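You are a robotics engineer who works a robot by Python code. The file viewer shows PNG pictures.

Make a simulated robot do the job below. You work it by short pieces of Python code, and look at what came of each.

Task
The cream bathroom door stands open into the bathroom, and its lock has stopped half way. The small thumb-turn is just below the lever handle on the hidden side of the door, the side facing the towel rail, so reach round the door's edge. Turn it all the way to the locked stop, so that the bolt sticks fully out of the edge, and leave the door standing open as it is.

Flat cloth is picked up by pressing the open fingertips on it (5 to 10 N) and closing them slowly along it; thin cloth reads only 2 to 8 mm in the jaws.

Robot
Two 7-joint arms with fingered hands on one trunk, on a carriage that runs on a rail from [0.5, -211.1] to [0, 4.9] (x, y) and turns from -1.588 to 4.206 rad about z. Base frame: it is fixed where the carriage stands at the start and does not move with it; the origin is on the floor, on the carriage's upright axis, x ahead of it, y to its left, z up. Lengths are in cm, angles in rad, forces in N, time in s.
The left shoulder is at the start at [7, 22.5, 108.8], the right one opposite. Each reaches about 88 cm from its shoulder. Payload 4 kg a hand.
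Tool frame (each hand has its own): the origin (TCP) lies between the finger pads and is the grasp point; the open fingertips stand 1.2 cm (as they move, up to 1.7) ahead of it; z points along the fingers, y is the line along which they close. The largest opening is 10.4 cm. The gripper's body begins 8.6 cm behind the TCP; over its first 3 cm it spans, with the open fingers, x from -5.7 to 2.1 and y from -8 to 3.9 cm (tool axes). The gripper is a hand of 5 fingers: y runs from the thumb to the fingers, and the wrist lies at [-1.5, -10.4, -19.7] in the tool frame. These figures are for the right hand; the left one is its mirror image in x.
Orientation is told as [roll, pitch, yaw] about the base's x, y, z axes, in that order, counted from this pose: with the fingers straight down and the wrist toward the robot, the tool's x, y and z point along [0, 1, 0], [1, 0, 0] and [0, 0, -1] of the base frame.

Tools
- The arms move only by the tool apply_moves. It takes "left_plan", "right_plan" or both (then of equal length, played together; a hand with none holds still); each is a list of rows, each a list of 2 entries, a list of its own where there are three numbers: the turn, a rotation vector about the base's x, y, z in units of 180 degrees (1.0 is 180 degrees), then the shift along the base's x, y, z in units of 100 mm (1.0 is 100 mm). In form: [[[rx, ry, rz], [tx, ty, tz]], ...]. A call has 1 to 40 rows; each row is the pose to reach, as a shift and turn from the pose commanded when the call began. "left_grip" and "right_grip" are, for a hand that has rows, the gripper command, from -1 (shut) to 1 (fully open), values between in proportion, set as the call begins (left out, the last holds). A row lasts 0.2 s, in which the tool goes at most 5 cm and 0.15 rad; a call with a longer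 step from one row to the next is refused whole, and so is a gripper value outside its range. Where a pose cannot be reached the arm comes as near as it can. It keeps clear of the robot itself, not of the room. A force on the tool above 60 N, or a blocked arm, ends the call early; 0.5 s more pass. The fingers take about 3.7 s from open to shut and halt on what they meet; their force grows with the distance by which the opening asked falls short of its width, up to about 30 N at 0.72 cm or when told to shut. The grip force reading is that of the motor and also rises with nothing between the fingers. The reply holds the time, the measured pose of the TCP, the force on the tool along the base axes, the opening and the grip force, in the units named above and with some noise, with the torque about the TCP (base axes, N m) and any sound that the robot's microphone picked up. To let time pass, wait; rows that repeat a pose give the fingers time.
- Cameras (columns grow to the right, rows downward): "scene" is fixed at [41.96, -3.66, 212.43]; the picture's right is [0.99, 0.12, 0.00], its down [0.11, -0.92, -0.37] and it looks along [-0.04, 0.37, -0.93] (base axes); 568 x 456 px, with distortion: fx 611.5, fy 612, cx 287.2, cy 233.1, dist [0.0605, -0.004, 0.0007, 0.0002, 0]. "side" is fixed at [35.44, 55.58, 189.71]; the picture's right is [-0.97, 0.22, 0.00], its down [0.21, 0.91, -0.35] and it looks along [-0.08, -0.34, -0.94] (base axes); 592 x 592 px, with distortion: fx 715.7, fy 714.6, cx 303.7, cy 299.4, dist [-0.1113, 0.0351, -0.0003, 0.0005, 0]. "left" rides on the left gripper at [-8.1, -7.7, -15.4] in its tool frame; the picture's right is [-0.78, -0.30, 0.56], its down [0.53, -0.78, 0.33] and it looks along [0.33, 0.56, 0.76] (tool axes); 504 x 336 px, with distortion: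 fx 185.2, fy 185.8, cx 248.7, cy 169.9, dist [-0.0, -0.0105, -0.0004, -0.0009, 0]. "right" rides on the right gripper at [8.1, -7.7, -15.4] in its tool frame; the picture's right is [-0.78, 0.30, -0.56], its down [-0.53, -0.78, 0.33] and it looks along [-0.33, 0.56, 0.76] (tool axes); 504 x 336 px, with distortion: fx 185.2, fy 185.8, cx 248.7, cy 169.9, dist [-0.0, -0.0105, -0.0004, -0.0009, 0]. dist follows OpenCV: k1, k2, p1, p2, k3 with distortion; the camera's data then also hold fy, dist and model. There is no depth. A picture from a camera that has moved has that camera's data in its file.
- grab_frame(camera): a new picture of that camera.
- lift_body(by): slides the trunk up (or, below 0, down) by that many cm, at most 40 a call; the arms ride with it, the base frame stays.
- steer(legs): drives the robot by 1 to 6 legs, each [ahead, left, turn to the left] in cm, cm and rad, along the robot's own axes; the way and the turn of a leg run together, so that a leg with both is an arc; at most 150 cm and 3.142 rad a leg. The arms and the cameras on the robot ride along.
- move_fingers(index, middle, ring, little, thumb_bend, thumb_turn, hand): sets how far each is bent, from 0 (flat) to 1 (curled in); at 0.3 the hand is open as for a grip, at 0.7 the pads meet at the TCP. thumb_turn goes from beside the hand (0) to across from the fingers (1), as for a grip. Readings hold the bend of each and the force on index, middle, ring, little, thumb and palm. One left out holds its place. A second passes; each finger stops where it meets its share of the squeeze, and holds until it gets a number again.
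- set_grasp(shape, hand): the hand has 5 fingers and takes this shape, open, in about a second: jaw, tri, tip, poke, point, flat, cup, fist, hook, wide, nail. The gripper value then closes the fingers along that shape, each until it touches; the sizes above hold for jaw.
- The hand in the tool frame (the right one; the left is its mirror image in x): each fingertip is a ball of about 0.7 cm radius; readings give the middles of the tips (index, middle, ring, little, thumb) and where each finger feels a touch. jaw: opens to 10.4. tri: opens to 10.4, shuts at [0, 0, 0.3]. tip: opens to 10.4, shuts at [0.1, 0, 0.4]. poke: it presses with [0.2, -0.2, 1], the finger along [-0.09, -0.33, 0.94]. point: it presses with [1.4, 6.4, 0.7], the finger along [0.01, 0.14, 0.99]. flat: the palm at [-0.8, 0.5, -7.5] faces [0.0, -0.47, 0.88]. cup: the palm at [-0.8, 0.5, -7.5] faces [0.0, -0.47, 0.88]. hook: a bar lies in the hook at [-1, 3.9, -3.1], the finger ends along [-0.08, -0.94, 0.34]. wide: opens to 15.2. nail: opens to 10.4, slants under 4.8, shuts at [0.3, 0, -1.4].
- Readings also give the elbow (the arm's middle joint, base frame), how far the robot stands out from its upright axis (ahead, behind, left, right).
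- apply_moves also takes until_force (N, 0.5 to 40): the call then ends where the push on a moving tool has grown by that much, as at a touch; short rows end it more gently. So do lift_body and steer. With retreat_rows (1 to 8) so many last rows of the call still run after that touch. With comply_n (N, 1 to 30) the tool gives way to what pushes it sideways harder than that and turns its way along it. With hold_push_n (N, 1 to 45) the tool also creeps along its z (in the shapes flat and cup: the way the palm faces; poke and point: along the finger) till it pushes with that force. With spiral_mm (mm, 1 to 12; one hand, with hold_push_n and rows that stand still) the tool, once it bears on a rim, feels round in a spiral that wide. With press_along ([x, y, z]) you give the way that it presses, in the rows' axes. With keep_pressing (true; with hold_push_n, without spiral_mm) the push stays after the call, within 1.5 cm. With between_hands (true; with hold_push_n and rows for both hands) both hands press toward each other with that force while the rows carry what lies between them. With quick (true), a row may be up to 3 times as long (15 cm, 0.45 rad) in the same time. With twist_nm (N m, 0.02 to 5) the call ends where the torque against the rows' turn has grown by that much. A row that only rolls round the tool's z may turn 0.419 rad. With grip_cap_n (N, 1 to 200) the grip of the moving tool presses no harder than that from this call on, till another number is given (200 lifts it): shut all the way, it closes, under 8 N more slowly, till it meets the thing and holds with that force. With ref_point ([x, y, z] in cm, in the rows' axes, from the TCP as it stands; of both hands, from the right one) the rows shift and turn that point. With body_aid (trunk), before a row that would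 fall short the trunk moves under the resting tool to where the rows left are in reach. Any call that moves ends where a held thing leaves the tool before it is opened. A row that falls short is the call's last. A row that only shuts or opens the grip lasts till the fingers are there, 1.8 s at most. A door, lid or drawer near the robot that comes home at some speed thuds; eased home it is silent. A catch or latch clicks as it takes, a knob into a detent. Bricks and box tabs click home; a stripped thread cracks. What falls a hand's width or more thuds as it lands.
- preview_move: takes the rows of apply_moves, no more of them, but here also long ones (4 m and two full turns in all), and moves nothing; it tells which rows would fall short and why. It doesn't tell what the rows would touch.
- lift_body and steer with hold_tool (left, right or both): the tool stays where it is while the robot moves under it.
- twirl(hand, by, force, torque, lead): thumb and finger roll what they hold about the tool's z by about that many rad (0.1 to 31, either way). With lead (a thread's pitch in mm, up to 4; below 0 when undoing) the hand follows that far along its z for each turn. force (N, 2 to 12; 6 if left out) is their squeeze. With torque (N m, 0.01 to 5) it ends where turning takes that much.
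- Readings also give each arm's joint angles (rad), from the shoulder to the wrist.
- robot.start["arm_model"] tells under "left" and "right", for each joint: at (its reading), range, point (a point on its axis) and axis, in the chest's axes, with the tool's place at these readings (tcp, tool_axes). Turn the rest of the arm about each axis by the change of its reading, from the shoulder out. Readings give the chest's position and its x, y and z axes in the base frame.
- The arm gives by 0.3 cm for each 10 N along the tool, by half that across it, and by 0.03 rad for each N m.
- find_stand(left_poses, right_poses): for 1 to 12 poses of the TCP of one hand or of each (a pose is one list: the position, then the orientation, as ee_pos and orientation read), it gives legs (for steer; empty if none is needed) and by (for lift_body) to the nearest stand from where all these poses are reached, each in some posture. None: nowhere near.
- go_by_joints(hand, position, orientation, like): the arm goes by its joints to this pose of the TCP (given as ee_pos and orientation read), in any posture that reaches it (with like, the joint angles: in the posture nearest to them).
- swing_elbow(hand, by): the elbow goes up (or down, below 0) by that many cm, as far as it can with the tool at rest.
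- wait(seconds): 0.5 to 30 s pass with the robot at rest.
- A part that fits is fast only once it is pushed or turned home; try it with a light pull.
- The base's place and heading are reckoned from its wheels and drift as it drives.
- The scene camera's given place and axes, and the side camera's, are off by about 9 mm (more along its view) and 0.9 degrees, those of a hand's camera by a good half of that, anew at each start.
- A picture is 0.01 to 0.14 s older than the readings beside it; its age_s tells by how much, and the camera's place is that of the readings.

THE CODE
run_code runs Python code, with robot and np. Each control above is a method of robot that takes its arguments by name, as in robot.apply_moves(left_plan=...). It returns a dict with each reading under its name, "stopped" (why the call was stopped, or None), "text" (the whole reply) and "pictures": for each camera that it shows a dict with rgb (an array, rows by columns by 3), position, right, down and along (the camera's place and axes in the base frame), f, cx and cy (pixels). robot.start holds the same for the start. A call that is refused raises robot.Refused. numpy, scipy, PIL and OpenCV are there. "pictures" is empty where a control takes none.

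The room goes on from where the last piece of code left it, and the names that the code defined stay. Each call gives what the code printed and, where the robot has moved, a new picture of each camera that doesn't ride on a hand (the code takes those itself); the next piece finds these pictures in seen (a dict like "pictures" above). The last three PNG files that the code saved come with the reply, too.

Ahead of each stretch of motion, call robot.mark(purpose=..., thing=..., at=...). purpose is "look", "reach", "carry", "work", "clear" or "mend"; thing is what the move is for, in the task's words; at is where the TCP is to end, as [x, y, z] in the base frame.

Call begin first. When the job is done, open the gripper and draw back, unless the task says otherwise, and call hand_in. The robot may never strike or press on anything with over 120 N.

Request:
begin()

```text
The code runs in /workdir/runs/start0.
time: 0.0
left_ee_pos: [30.11, 46.59, 116.8]
left_orientation: [0.0, 0.0, -0.001]
left_ft_force: [0.6, 0.4, 0.8]
left_ft_torque: [-0.01, -0.01, 0.0]
left_opening: 10.35
left_finger_force: 0.1
left_shape: jaw
left_bend: [0.3, 0.3, 0.3, 0.3, 0.3, 0.97]
left_finger forces: [0.1, 0.0, 0.0, 0.0, 0.0, 0.0]
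left_fingertips: [[-0.59, 5.77, 0.25], [1.15, 5.96, 0.32], [2.78, 5.97, -0.03], [4.31, 5.63, -1.87], [-0.07, -5.87, 0.21]]
left_joint angles: [-0.796, 1.492, 1.916, 1.97, 1.758, -2.011, 0.36]
left_elbow: [5.77, 56.2, 108.57]
right_ee_pos: [48.17, -64.81, 116.31]
right_orientation: [0.001, 0.001, -0.001]
right_ft_force: [-1.2, 0.2, 0.2]
right_ft_torque: [-0.01, 0.01, -0.02]
right_opening: 10.37
right_finger_force: 0.0
right_shape: jaw
right_bend: [0.3, 0.3, 0.3, 0.3, 0.3, 0.97]
right_finger forces: [0.0, 0.0, 0.0, 0.1, 0.1, 0.0]
right_fingertips: [[0.6, 5.81, 0.3], [-1.12, 5.9, 0.44], [-2.77, 5.88, 0.02], [-4.28, 5.65, -1.89], [-0.01, -5.9, 0.25]]
right_joint angles: [1.621, 1.119, -0.358, 0.983, 0.958, -1.941, -0.41]
right_elbow: [22.51, -52.94, 111.39]
trunk travel left (down, up): [-58.3, 35.7]
robot x, y, heading: [0.43, 0.02, 0.006]
stands out: [55.7, 22.8, 62.7, 233.2]
chest position: [0.09, -0.07, 108.76]
chest axes: [[1.0, 0.0, 0.0], [0.0, 1.0, 0.0], [0.0, 0.0, 1.0]]
at 0 s; pictures: scene, side
```

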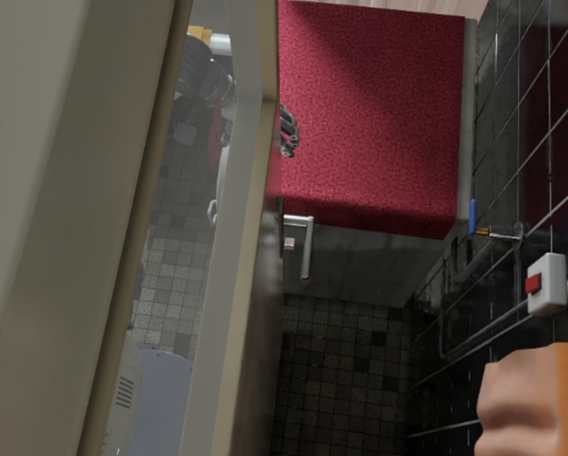

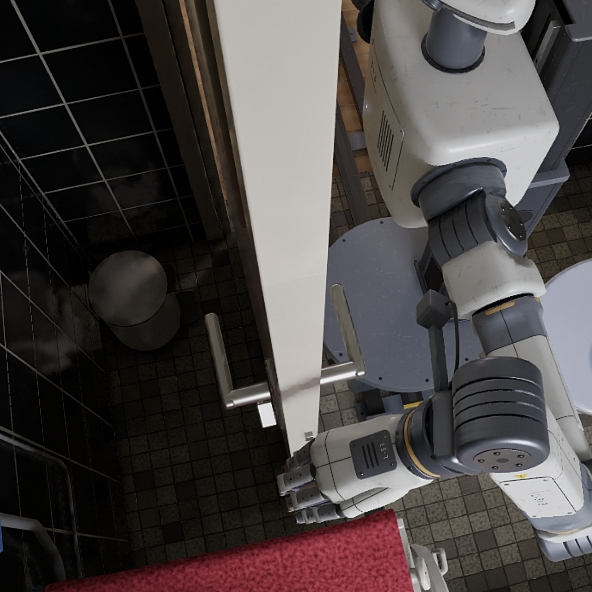

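```python
from PIL import Image
import cv2, json
S=robot.start
print({k:v for k,v in S.items() if k not in('pictures','text')})
for k,p in S['pictures'].items():
    print(k,{a:b for a,b in p.items() if a!='rgb'})
def save(p,name,s=2,crop=None):
    im=Image.fromarray(np.asarray(p['rgb']).astype(np.uint8))
    if crop: im=im.crop(crop)
    im=im.resize((int(im.width*s),int(im.height*s)),Image.BICUBIC); im.save(name)
L0=robot.grab_frame(camera='left')
print(L0.keys())
pl0=L0['pictures']['left']
print({a:b for a,b in pl0.items() if a!='rgb'})
save(S['pictures']['scene'],'a.png',2)
save(S['pictures']['side'],'b.png',2)
save(pl0,'c.png',2.5)
```

```text
{'stopped': None, 'time': 0.0, 'left_ee_pos': [30.11, 46.59, 116.8], 'left_orientation': [0.0, 0.0, -0.001], 'left_ft_force': [0.6, 0.4, 0.8], 'left_ft_torque': [-0.01, -0.01, 0.0], 'left_opening': 10.35, 'left_finger_force': 0.1, 'left_shape': 'jaw', 'left_bend': [0.3, 0.3, 0.3, 0.3, 0.3, 0.97], 'left_finger forces': [0.1, 0.0, 0.0, 0.0, 0.0, 0.0], 'left_fingertips': [[-0.59, 5.77, 0.25], [1.15, 5.96, 0.32], [2.78, 5.97, -0.03], [4.31, 5.63, -1.87], [-0.07, -5.87, 0.21]], 'left_joint angles': [-0.796, 1.492, 1.916, 1.97, 1.758, -2.011, 0.36], 'left_elbow': [5.77, 56.2, 108.57], 'right_ee_pos': [48.17, -64.81, 116.31], 'right_orientation': [0.001, 0.001, -0.001], 'right_ft_force': [-1.2, 0.2, 0.2], 'right_ft_torque': [-0.01, 0.01, -0.02], 'right_opening': 10.37, 'right_finger_force': 0.0, 'right_shape': 'jaw', 'right_bend': [0.3, 0.3, 0.3, 0.3, 0.3, 0.97], 'right_finger forces': [0.0, 0.0, 0.0, 0.1, 0.1, 0.0], 'right_fingertips': [[0.6, 5.81, 0.3], [-1.12, 5.9, 0.44], [-2.77, 5.88, 0.02], [-4.28, 5.65, -1.89], [-0.01, -5.9, 0.25]], 'right_joint angles': [1.621, 1.119, -0.358, 0.983, 0.958, -1.941, -0.41], 'right_elbow': [22.51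, -52.94, 111.39], 'trunk travel left (down, up)': [-58.3, 35.7], 'robot x, y, heading': [0.43, 0.02, 0.006], 'stands out': [55.7, 22.8, 62.7, 233.2], 'chest position': [0.09, -0.07, 108.76], 'chest axes': [[1.0, 0.0, 0.0], [0.0, 1.0, 0.0], [0.0, 0.0, 1.0]], 'arm_model': {'left': {'at': [-0.79552, 1.49138, 1.9169, 1.96978, 1.7572, -2.0101, 0.35971], 'range': [[-1.15192, 2.96706], [-0.40143, 2.56563], [-2.56563, 2.56563], [0.03491, 2.51327], [-2.86234, 2.86234], [-2.00713, 2.00713], [-3.00197, 3.00197]], 'point': [[7.0, 15.5, 0.0], [7.0, 22.5, 0.0], [6.42, 32.67, -0.57], [5.94, 56.54, -0.09], [10.47, 55.17, 9.21], [19.62, 48.24, 27.69], [22.93, 48.24, 23.3]], 'axis': [[0.0, -1.0, 0.0], [0.6999, 0.0, -0.7142], [0.0566, -0.9969, 0.0555], [0.8999, 0.0269, -0.4352], [-0.4204, 0.3186, -0.8496], [-0.2806, -0.9361, -0.2122], [-0.6022, -0.0005, 0.7983]], 'slides': [False, False, False, False, False, False, False], 'tcp': [30.08, 46.75, 7.97], 'tool_axes': [[-0.0005, 1.0, 0.0003], [1.0, 0.0005, 0.0005], [0.0005, 0.0003, -1.0]]}, 'right': {'at': [1.62071, 1.11858, -0.35779, 0.98262, 0.95836, -1.94098, -0.41015], 'range': [[-1.15192, 2.96706], [-0.40143, 2.56563], [-2.56563, 2.56563], [0.03491, 2.51327], [-2.86234, 2.86234], [-2.00713, 2.00713], [-3.00197, 3.00197]], 'point': [[7.0, -15.5, 0.0], [7.0, -22.5, 0.0], [11.45, -31.68, 0.22], [22.37, -52.78, 2.64], [27.56, -58.25, 9.85], [37.68, -66.34, 27.34], [40.99, -66.34, 22.94]], 'axis': [[0.0, -1.0, 0.0], [0.0499, 0.0, -0.9988], [0.4364, -0.8995, 0.0218], [-0.8589, -0.4093, 0.3078], [0.465, -0.3717, 0.8035], [-0.3184, -0.9171, -0.24], [0.6018, 0.0001, -0.7986]], 'slides': [False, False, False, False, False, False, False], 'tcp': [48.13, -64.84, 7.61], 'tool_axes': [[-0.0001, 1.0, 0.0], [1.0, 0.0001, 0.0], [0.0, 0.0, -1.0]]}}}
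scene {'position': array([ 41.96,  -3.66, 212.43]), 'right': array([0.9929, 0.1191, 0.    ]), 'down': array([ 0.1106, -0.9225, -0.3699]), 'along': array([-0.0441,  0.3673, -0.9291]), 'f': 611.5, 'cx': 287.2, 'cy': 233.1, 'fy': 612.0, 'dist': array([ 0.0605, -0.004 ,  0.0007,  0.0002,  0.    ]), 'model': 'radial', 'age_s': 0.094}
right {'position': array([ 40.46, -56.78, 131.89]), 'right': array([ 0.2972, -0.7756,  0.5569]), 'down': array([-0.777 , -0.5354, -0.3311]), 'along': array([ 0.555 , -0.3343, -0.7618]), 'f': 185.2, 'cx': 248.7, 'cy': 169.9, 'fy': 185.8, 'dist': array([-0.    , -0.0105, -0.0004, -0.0009,  0.    ]), 'model': 'radial', 'age_s': 0.07}
left {'position': array([ 22.32,  38.54, 132.07]), 'right': array([-0.2939, -0.7772, -0.5564]), 'down': array([-0.7779,  0.5328, -0.3334]), 'along': array([ 0.5555,  0.3348, -0.7611]), 'f': 185.2, 'cx': 248.7, 'cy': 169.9, 'fy': 185.8, 'dist': array([-0.    , -0.0105, -0.0004, -0.0009,  0.    ]), 'model': 'radial', 'age_s': 0.069}
side {'position': array([ 35.44,  55.58, 189.71]), 'right': array([-0.9747,  0.2236,  0.    ]), 'down': array([ 0.2098,  0.9144, -0.3463]), 'along': array([-0.0774, -0.3375, -0.9381]), 'f': 715.7, 'cx': 303.7, 'cy': 299.4, 'fy': 714.6, 'dist': array([-0.1113,  0.0351, -0.0003,  0.0005,  0.    ]), 'model': 'radial', 'age_s': 0.072}
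dict_keys(['stopped', 'text', 'taken', 'pictures'])
{'position': array([ 22.32,  38.54, 132.07]), 'right': array([-0.2939, -0.7772, -0.5564]), 'down': array([-0.7779,  0.5328, -0.3334]), 'along': array([ 0.5555,  0.3348, -0.7611]), 'f': 185.2, 'cx': 248.7, 'cy': 169.9, 'fy': 185.8, 'dist': array([-0.    , -0.0105, -0.0004, -0.0009,  0.    ]), 'model': 'radial', 'age_s': 0.069}
at 0 s; pictures: a.png, b.png, c.png
```

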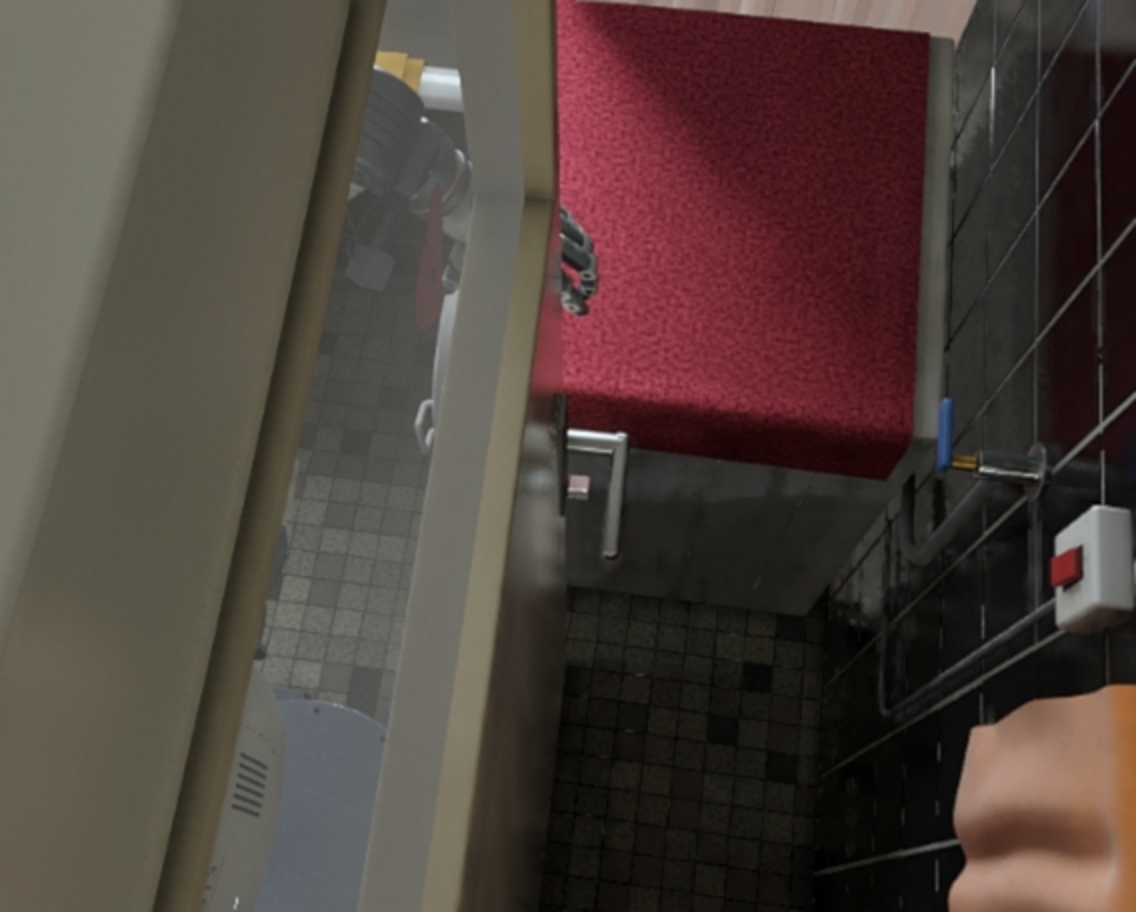

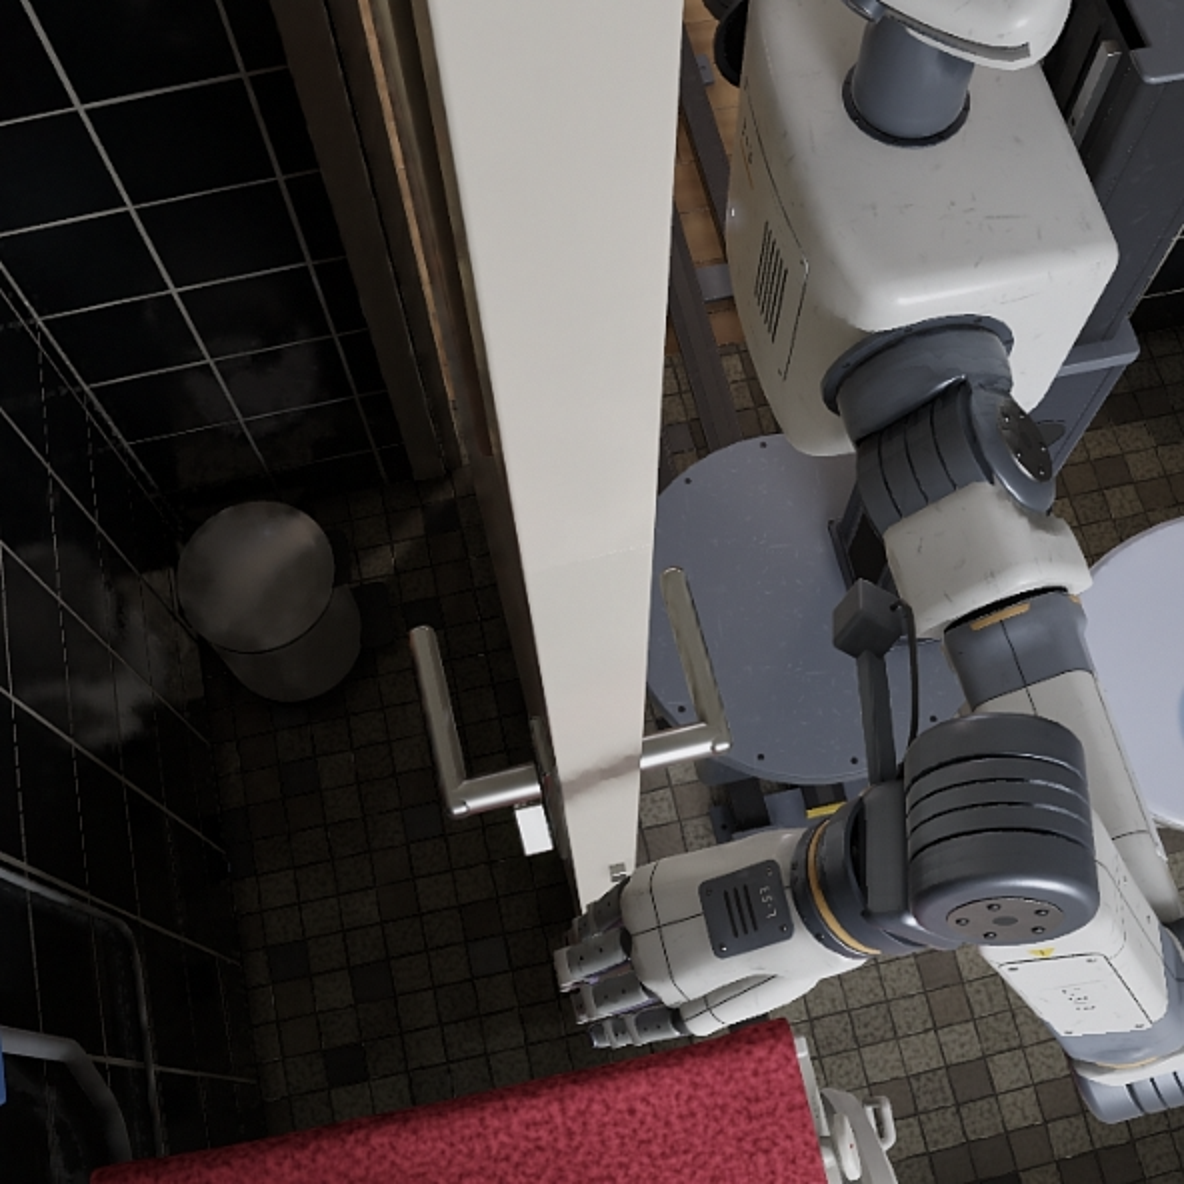

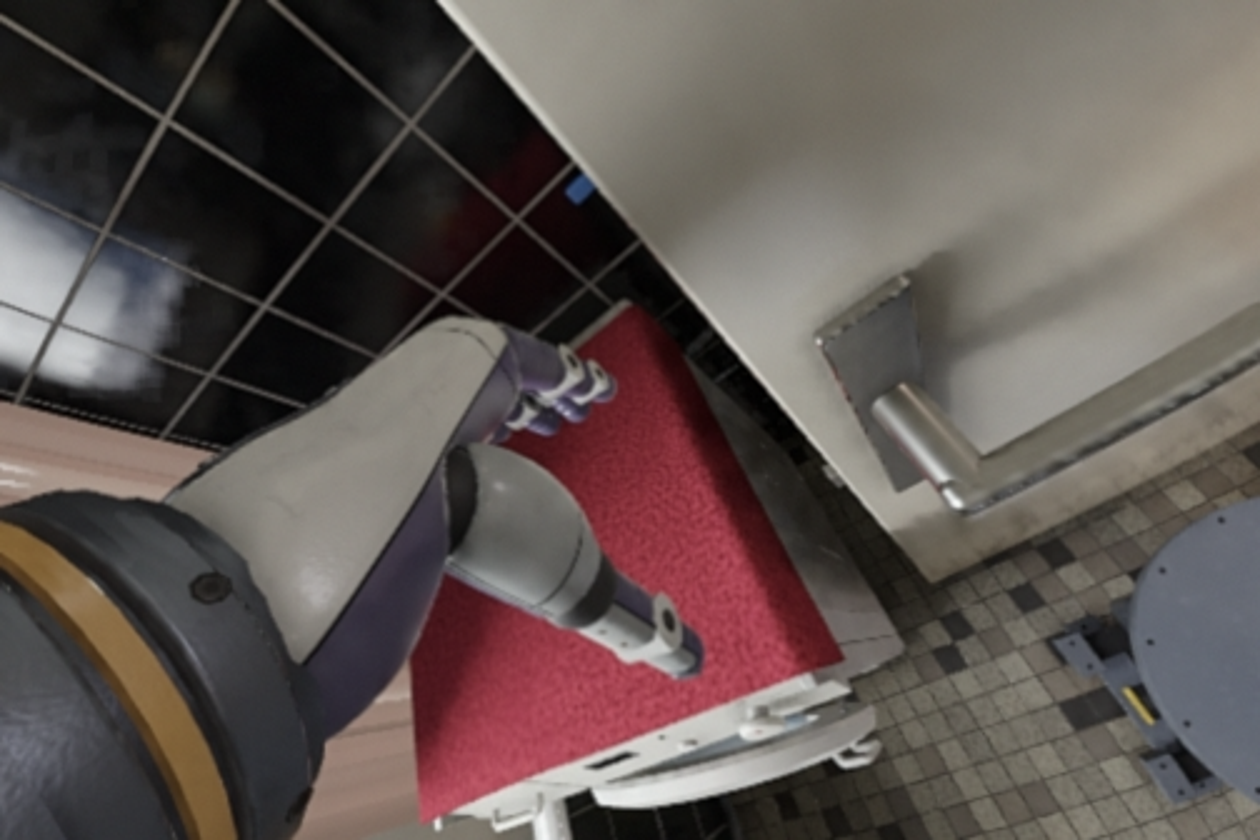

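```python
P=S['pictures']
save(P['right'],'a.png',2.5)
save(P['scene'],'b.png',10,(255,185,345,295))
save(P['side'],'c.png',6,(190,270,390,480))
```

```text
at 0 s; pictures: a.png, b.png, c.png
```

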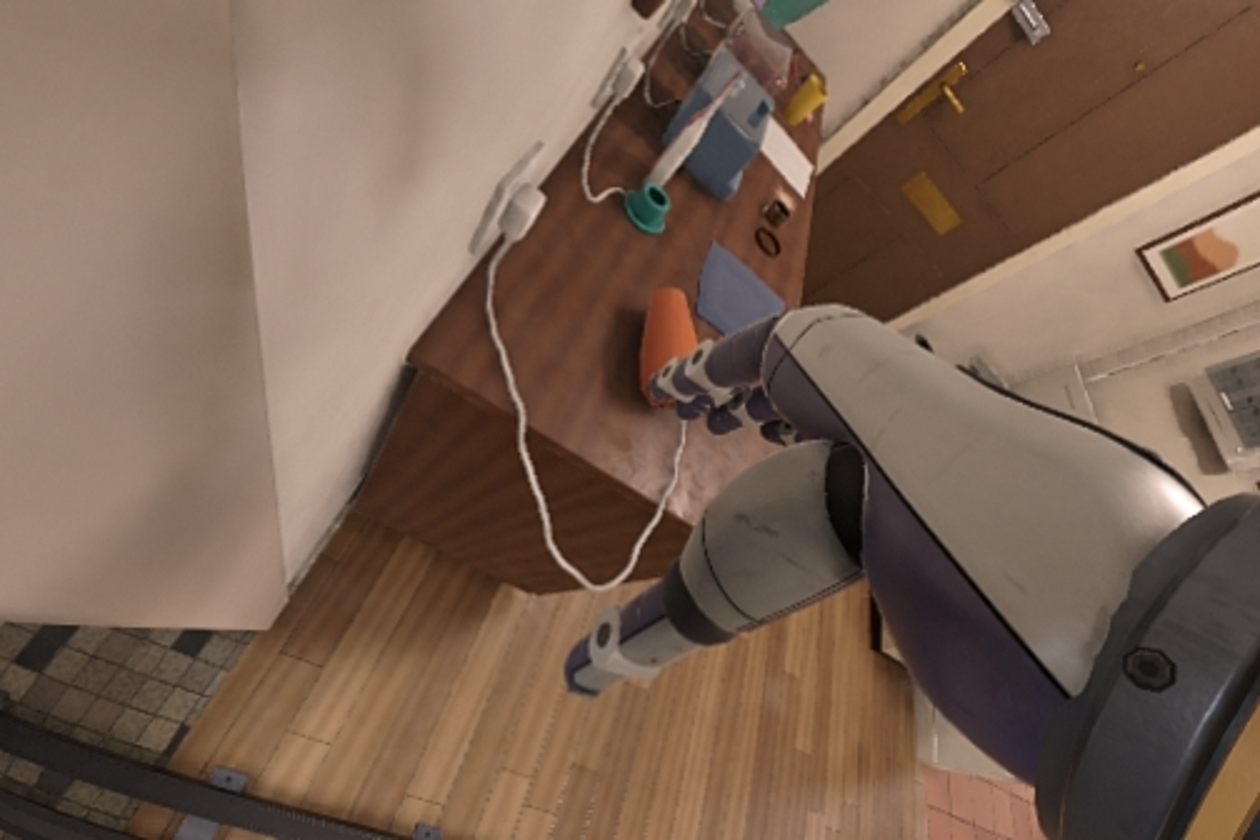

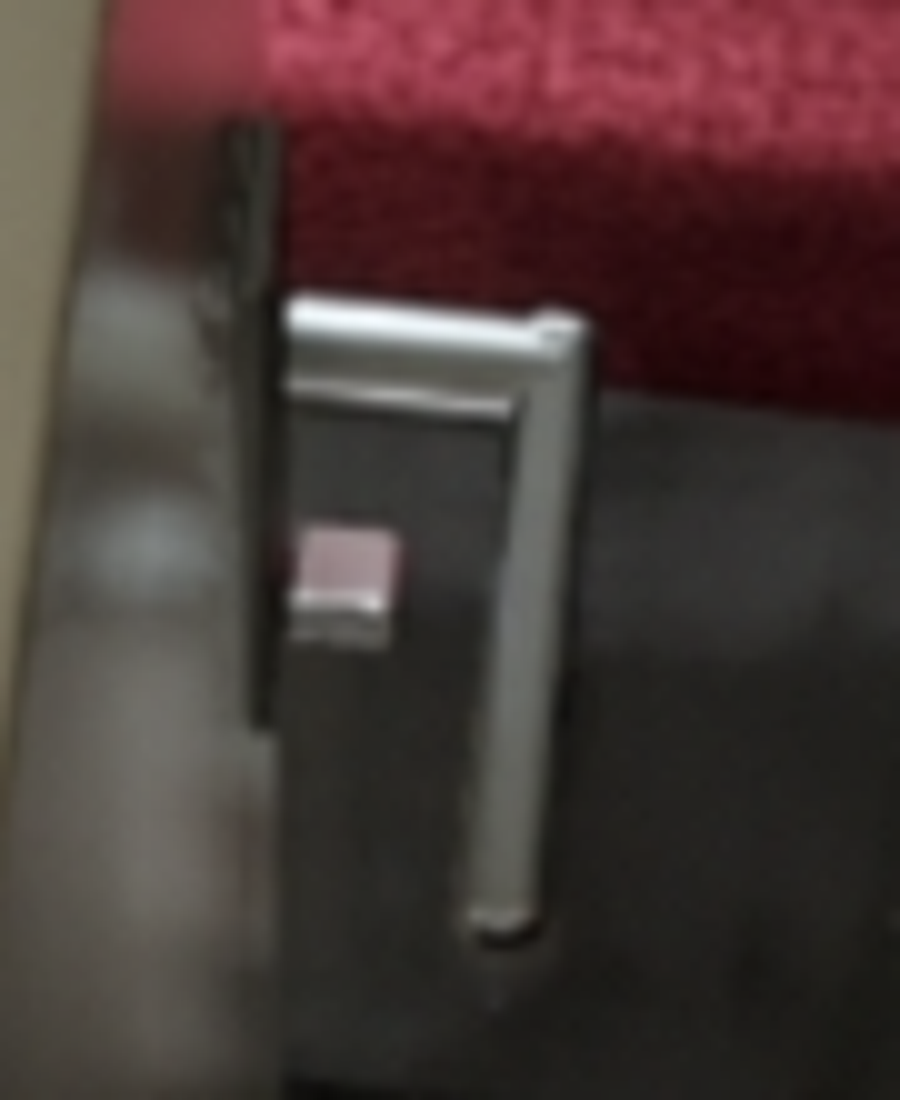

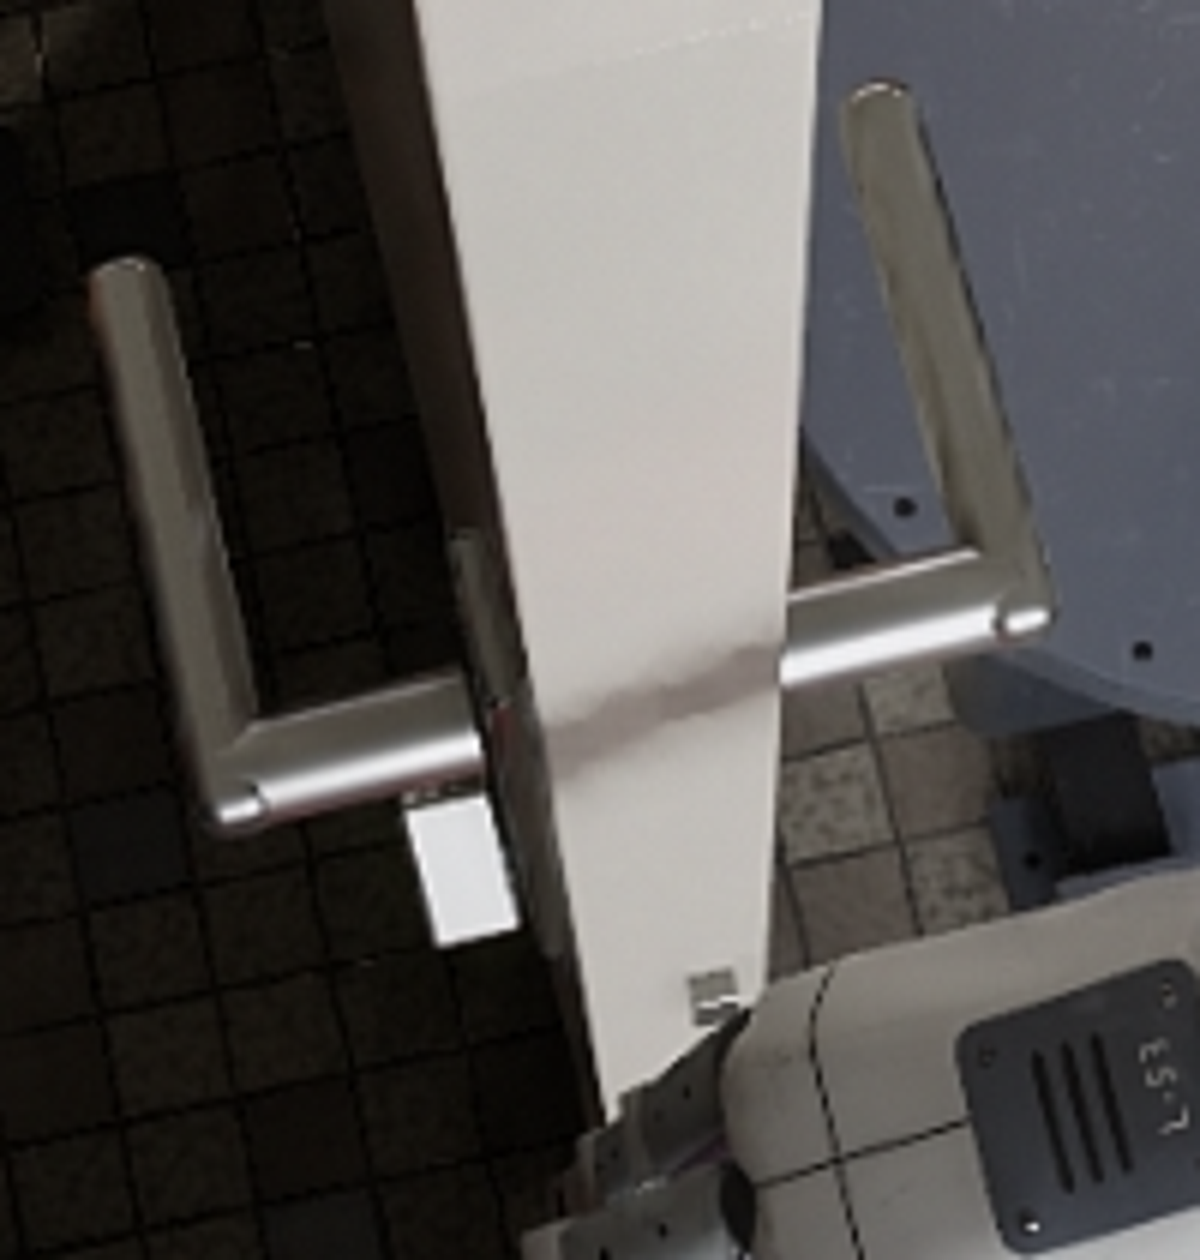

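```python
def Kof(p): return np.array([[p['f'],0,p['cx']],[0,p.get('fy',p['f']),p['cy']],[0,0,1.]])
def Rof(p): return np.array([p['right'],p['down'],p['along']])
def ray(p,uv):
    n=cv2.undistortPoints(np.array([[uv]],float),Kof(p),np.array(p['dist']))[0,0]
    d=Rof(p).T@np.array([n[0],n[1],1]); return np.array(p['position'],float),d/np.linalg.norm(d)
def proj(p,X):
    X=np.atleast_2d(np.array(X,float)); c=(X-p['position'])@Rof(p).T
    return cv2.projectPoints(c,np.zeros(3),np.zeros(3),Kof(p),np.array(p['dist']))[0][:,0]
def tri(*obs):
    A=np.zeros((3,3));b=np.zeros(3);rs=[ray(p,uv) for p,uv in obs]
    for o,d in rs:
        M=np.eye(3)-np.outer(d,d);A+=M;b+=M@o
    X=np.linalg.solve(A,b)
    return X.round(2),[round(float(np.linalg.norm(np.cross(X-o,d))),2) for o,d in rs]
def onp(p,uv,ax,val):
    o,d=ray(p,uv); return (o+d*(val-o[ax])/d[ax]).round(2)
def avg(cam,n=6):
    fr=[robot.grab_frame(camera=cam)['pictures'][cam] for _ in range(n)]
    p=dict(fr[-1]); p['rgb']=np.mean([f['rgb'].astype(float) for f in fr],0); return p
sc=avg('scene');sd=avg('side');lf=avg('left')
cs=lambda x,y:(255+x/10-.5,185+y/10-.5)
cd=lambda x,y:(190+x/6-.5,270+y/6-.5)
cl=lambda x,y:(x/2.5-.5,y/2.5-.5)
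print('hidden lever tip',tri((sc,cs(503,925)),(sd,cd(125,275))))
print('hidden lever corner',tri((sc,cs(555,365)),(sd,cd(225,775))))
print('paddle top outer',tri((sc,cs(398,530)),(sd,cd(405,810))))
print('paddle top outer2',tri((sc,cs(390,597)),(sd,cd(405,810))))
print('paddle low outer',tri((sc,cs(398,530)),(sd,cd(440,948))))
print('paddle low inner',tri((sc,cs(303,526)),(sd,cd(520,928))))
print('paddle top inner',tri((sc,cs(298,592)),(sd,cd(485,793))))
print('near lever corner',tri((lf,cl(968,485)),(sd,cd(1010,590))))
print('bolt',tri((lf,cl(833,475)),(sd,cd(712,995))))
print('wm corner',tri((lf,cl(842,660)),(sd,(395,509))))
print('wm far corner',tri((lf,cl(632,303)),(sc,(457,215))))
print(proj(sd,[[30.11+5.77,46.59-.59,116.55]]),proj(sc,[[30.11+5.77,46.59-.59,116.55]]),proj(lf,[[30.11+5.77,46.59-.59,116.55],[30.11-5.87,46.52,116.6]])*2.5)
save(lf,'a.png',8,(300,90,440,240))
g=dict(sc);g['rgb']=255*(sc['rgb']/255)**.55;save(g,'b.png',2.2)
g=dict(sd);g['rgb']=255*(sd['rgb']/255)**.7;save(g,'c.png',12,(240,350,335,460))
```

```text
hidden lever tip (array([ 40.51,  27.77, 113.6 ]), [0.67, 0.67])
hidden lever corner (array([ 40.37,  37.76, 114.37]), [0.6, 0.6])
paddle top outer (array([ 37.62,  37.39, 106.62]), [0.73, 0.73])
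paddle top outer2 (array([ 37.61,  36.9 , 104.38]), [0.67, 0.67])
paddle low outer (array([ 37.53,  39.3 , 101.72]), [0.66, 0.66])
paddle low inner (array([ 35.76,  39.23, 101.59]), [0.58, 0.58])
paddle top inner (array([ 35.91,  36.87, 104.2 ]), [0.62, 0.62])
near lever corner (array([ 25.48,  36.74, 114.45]), [0.81, 0.81])
bolt (array([ 32.01,  40.46, 100.71]), [0.91, 0.91])
wm corner (array([21.77, 50.49, 76.86]), [1.91, 1.91])
wm far corner (array([71.99, 51.91, 88.42]), [2.0, 2.0])
[[278.26235191 464.17626482]] [[286.50569039 170.40193109]] [[597.41196204 394.98767837]
 [676.5110771  661.39409437]]
at 0 s; pictures: a.png, b.png, c.png
```

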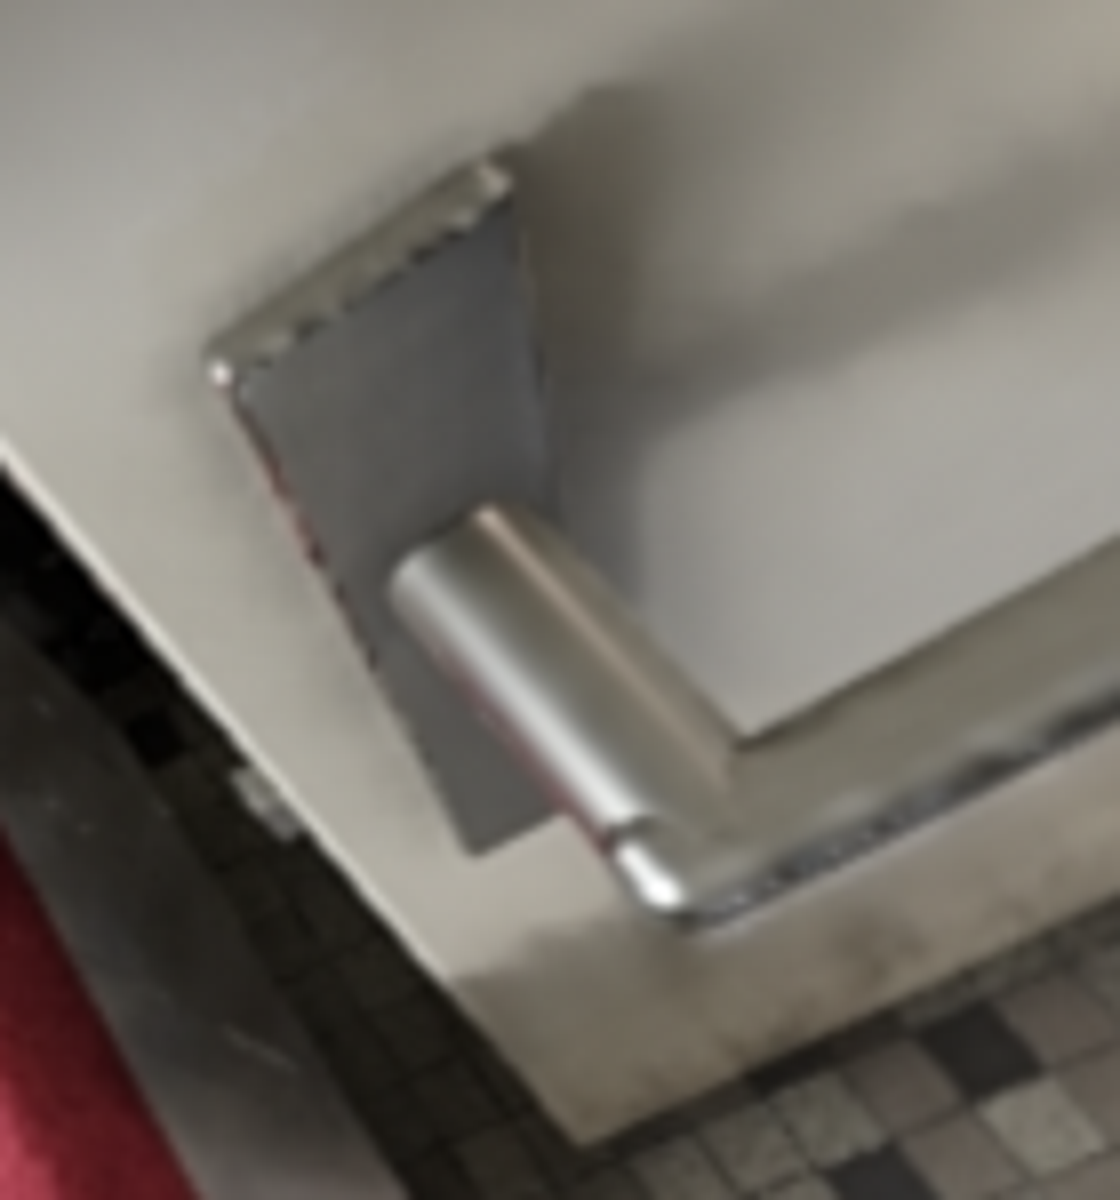

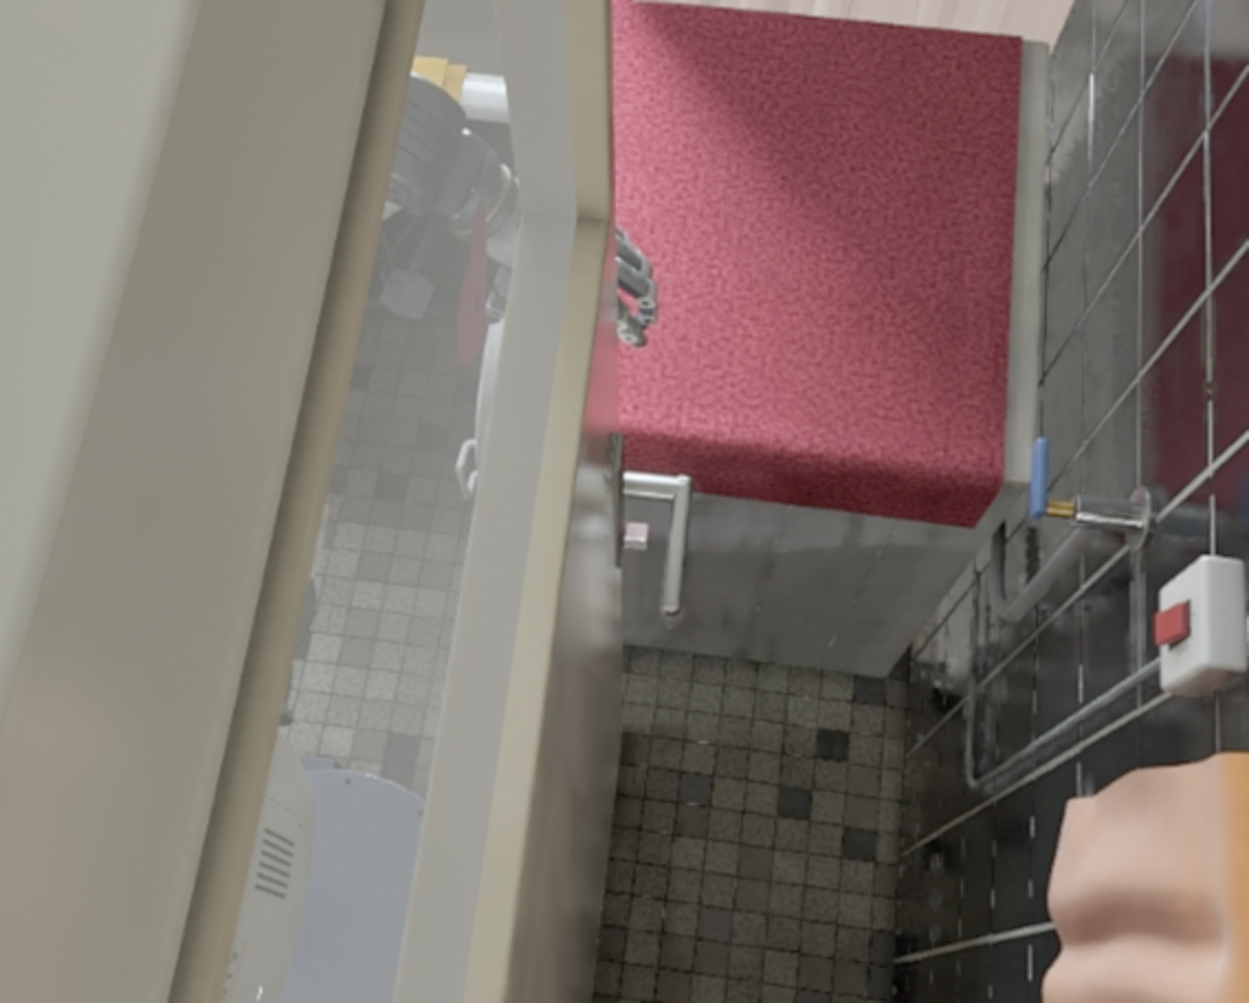

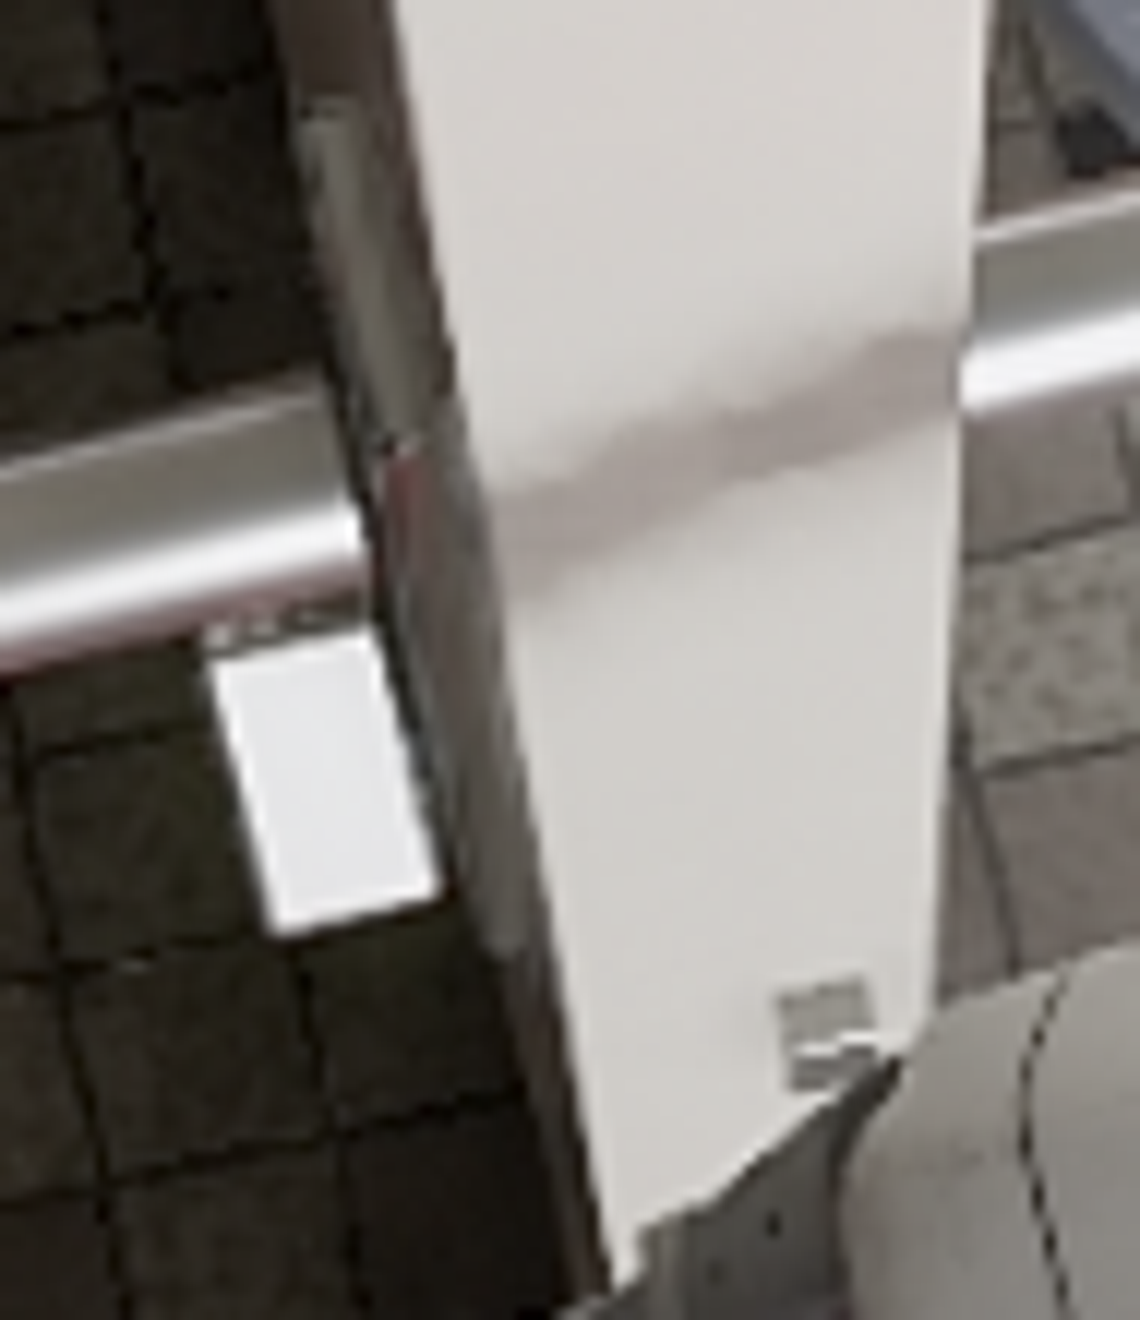

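```python
from scipy.spatial.transform import Rotation as Rot
from PIL import ImageDraw
R00=np.array([[0,1,0],[1,0,0],[0,0,-1.]]).T
def toolR(o): return Rot.from_euler('xyz',o).as_matrix()@R00
def oriOf(R): return Rot.from_matrix(R@R00.T).as_euler('xyz')
def tips(r): return np.array(r['left_ee_pos'])+np.array(r['left_fingertips'])@toolR(r['left_orientation']).T
def show(p,name,s,crop=None,pts=None,gam=1,lines=None):
    a=255*(np.asarray(p['rgb'],float)/255)**gam
    im=Image.fromarray(a.astype(np.uint8))
    if crop is None: crop=(0,0,im.width,im.height)
    im=im.crop(crop); im=im.resize((int(im.width*s),int(im.height*s)),Image.BICUBIC)
    d=ImageDraw.Draw(im)
    f=lambda X:(proj(p,X)+.5-np.array(crop[:2]))*s
    if pts is not None:
        for i,(u,v) in enumerate(f(pts)):
            d.ellipse([u-4,v-4,u+4,v+4],outline=(0,255,0));d.text((u+6,v),str(i),fill=(0,255,0))
    if lines is not None:
        for l in lines: d.line([tuple(x) for x in f(l)],fill=(0,255,255))
    im.save(name)
T0=tips(S)
show(sc,'a.png',7,(160,20,320,180),np.vstack([T0,[lf['position']]]),.7)
show(sd,'b.png',4,(260,270,570,570),np.vstack([T0,[lf['position']],[[19.7,48.2,136.45]]]),.7)
show(lf,'c.png',7,(170,110,320,290),T0,.8)
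```

```text
at 0 s; pictures: a.png, b.png, c.png
```

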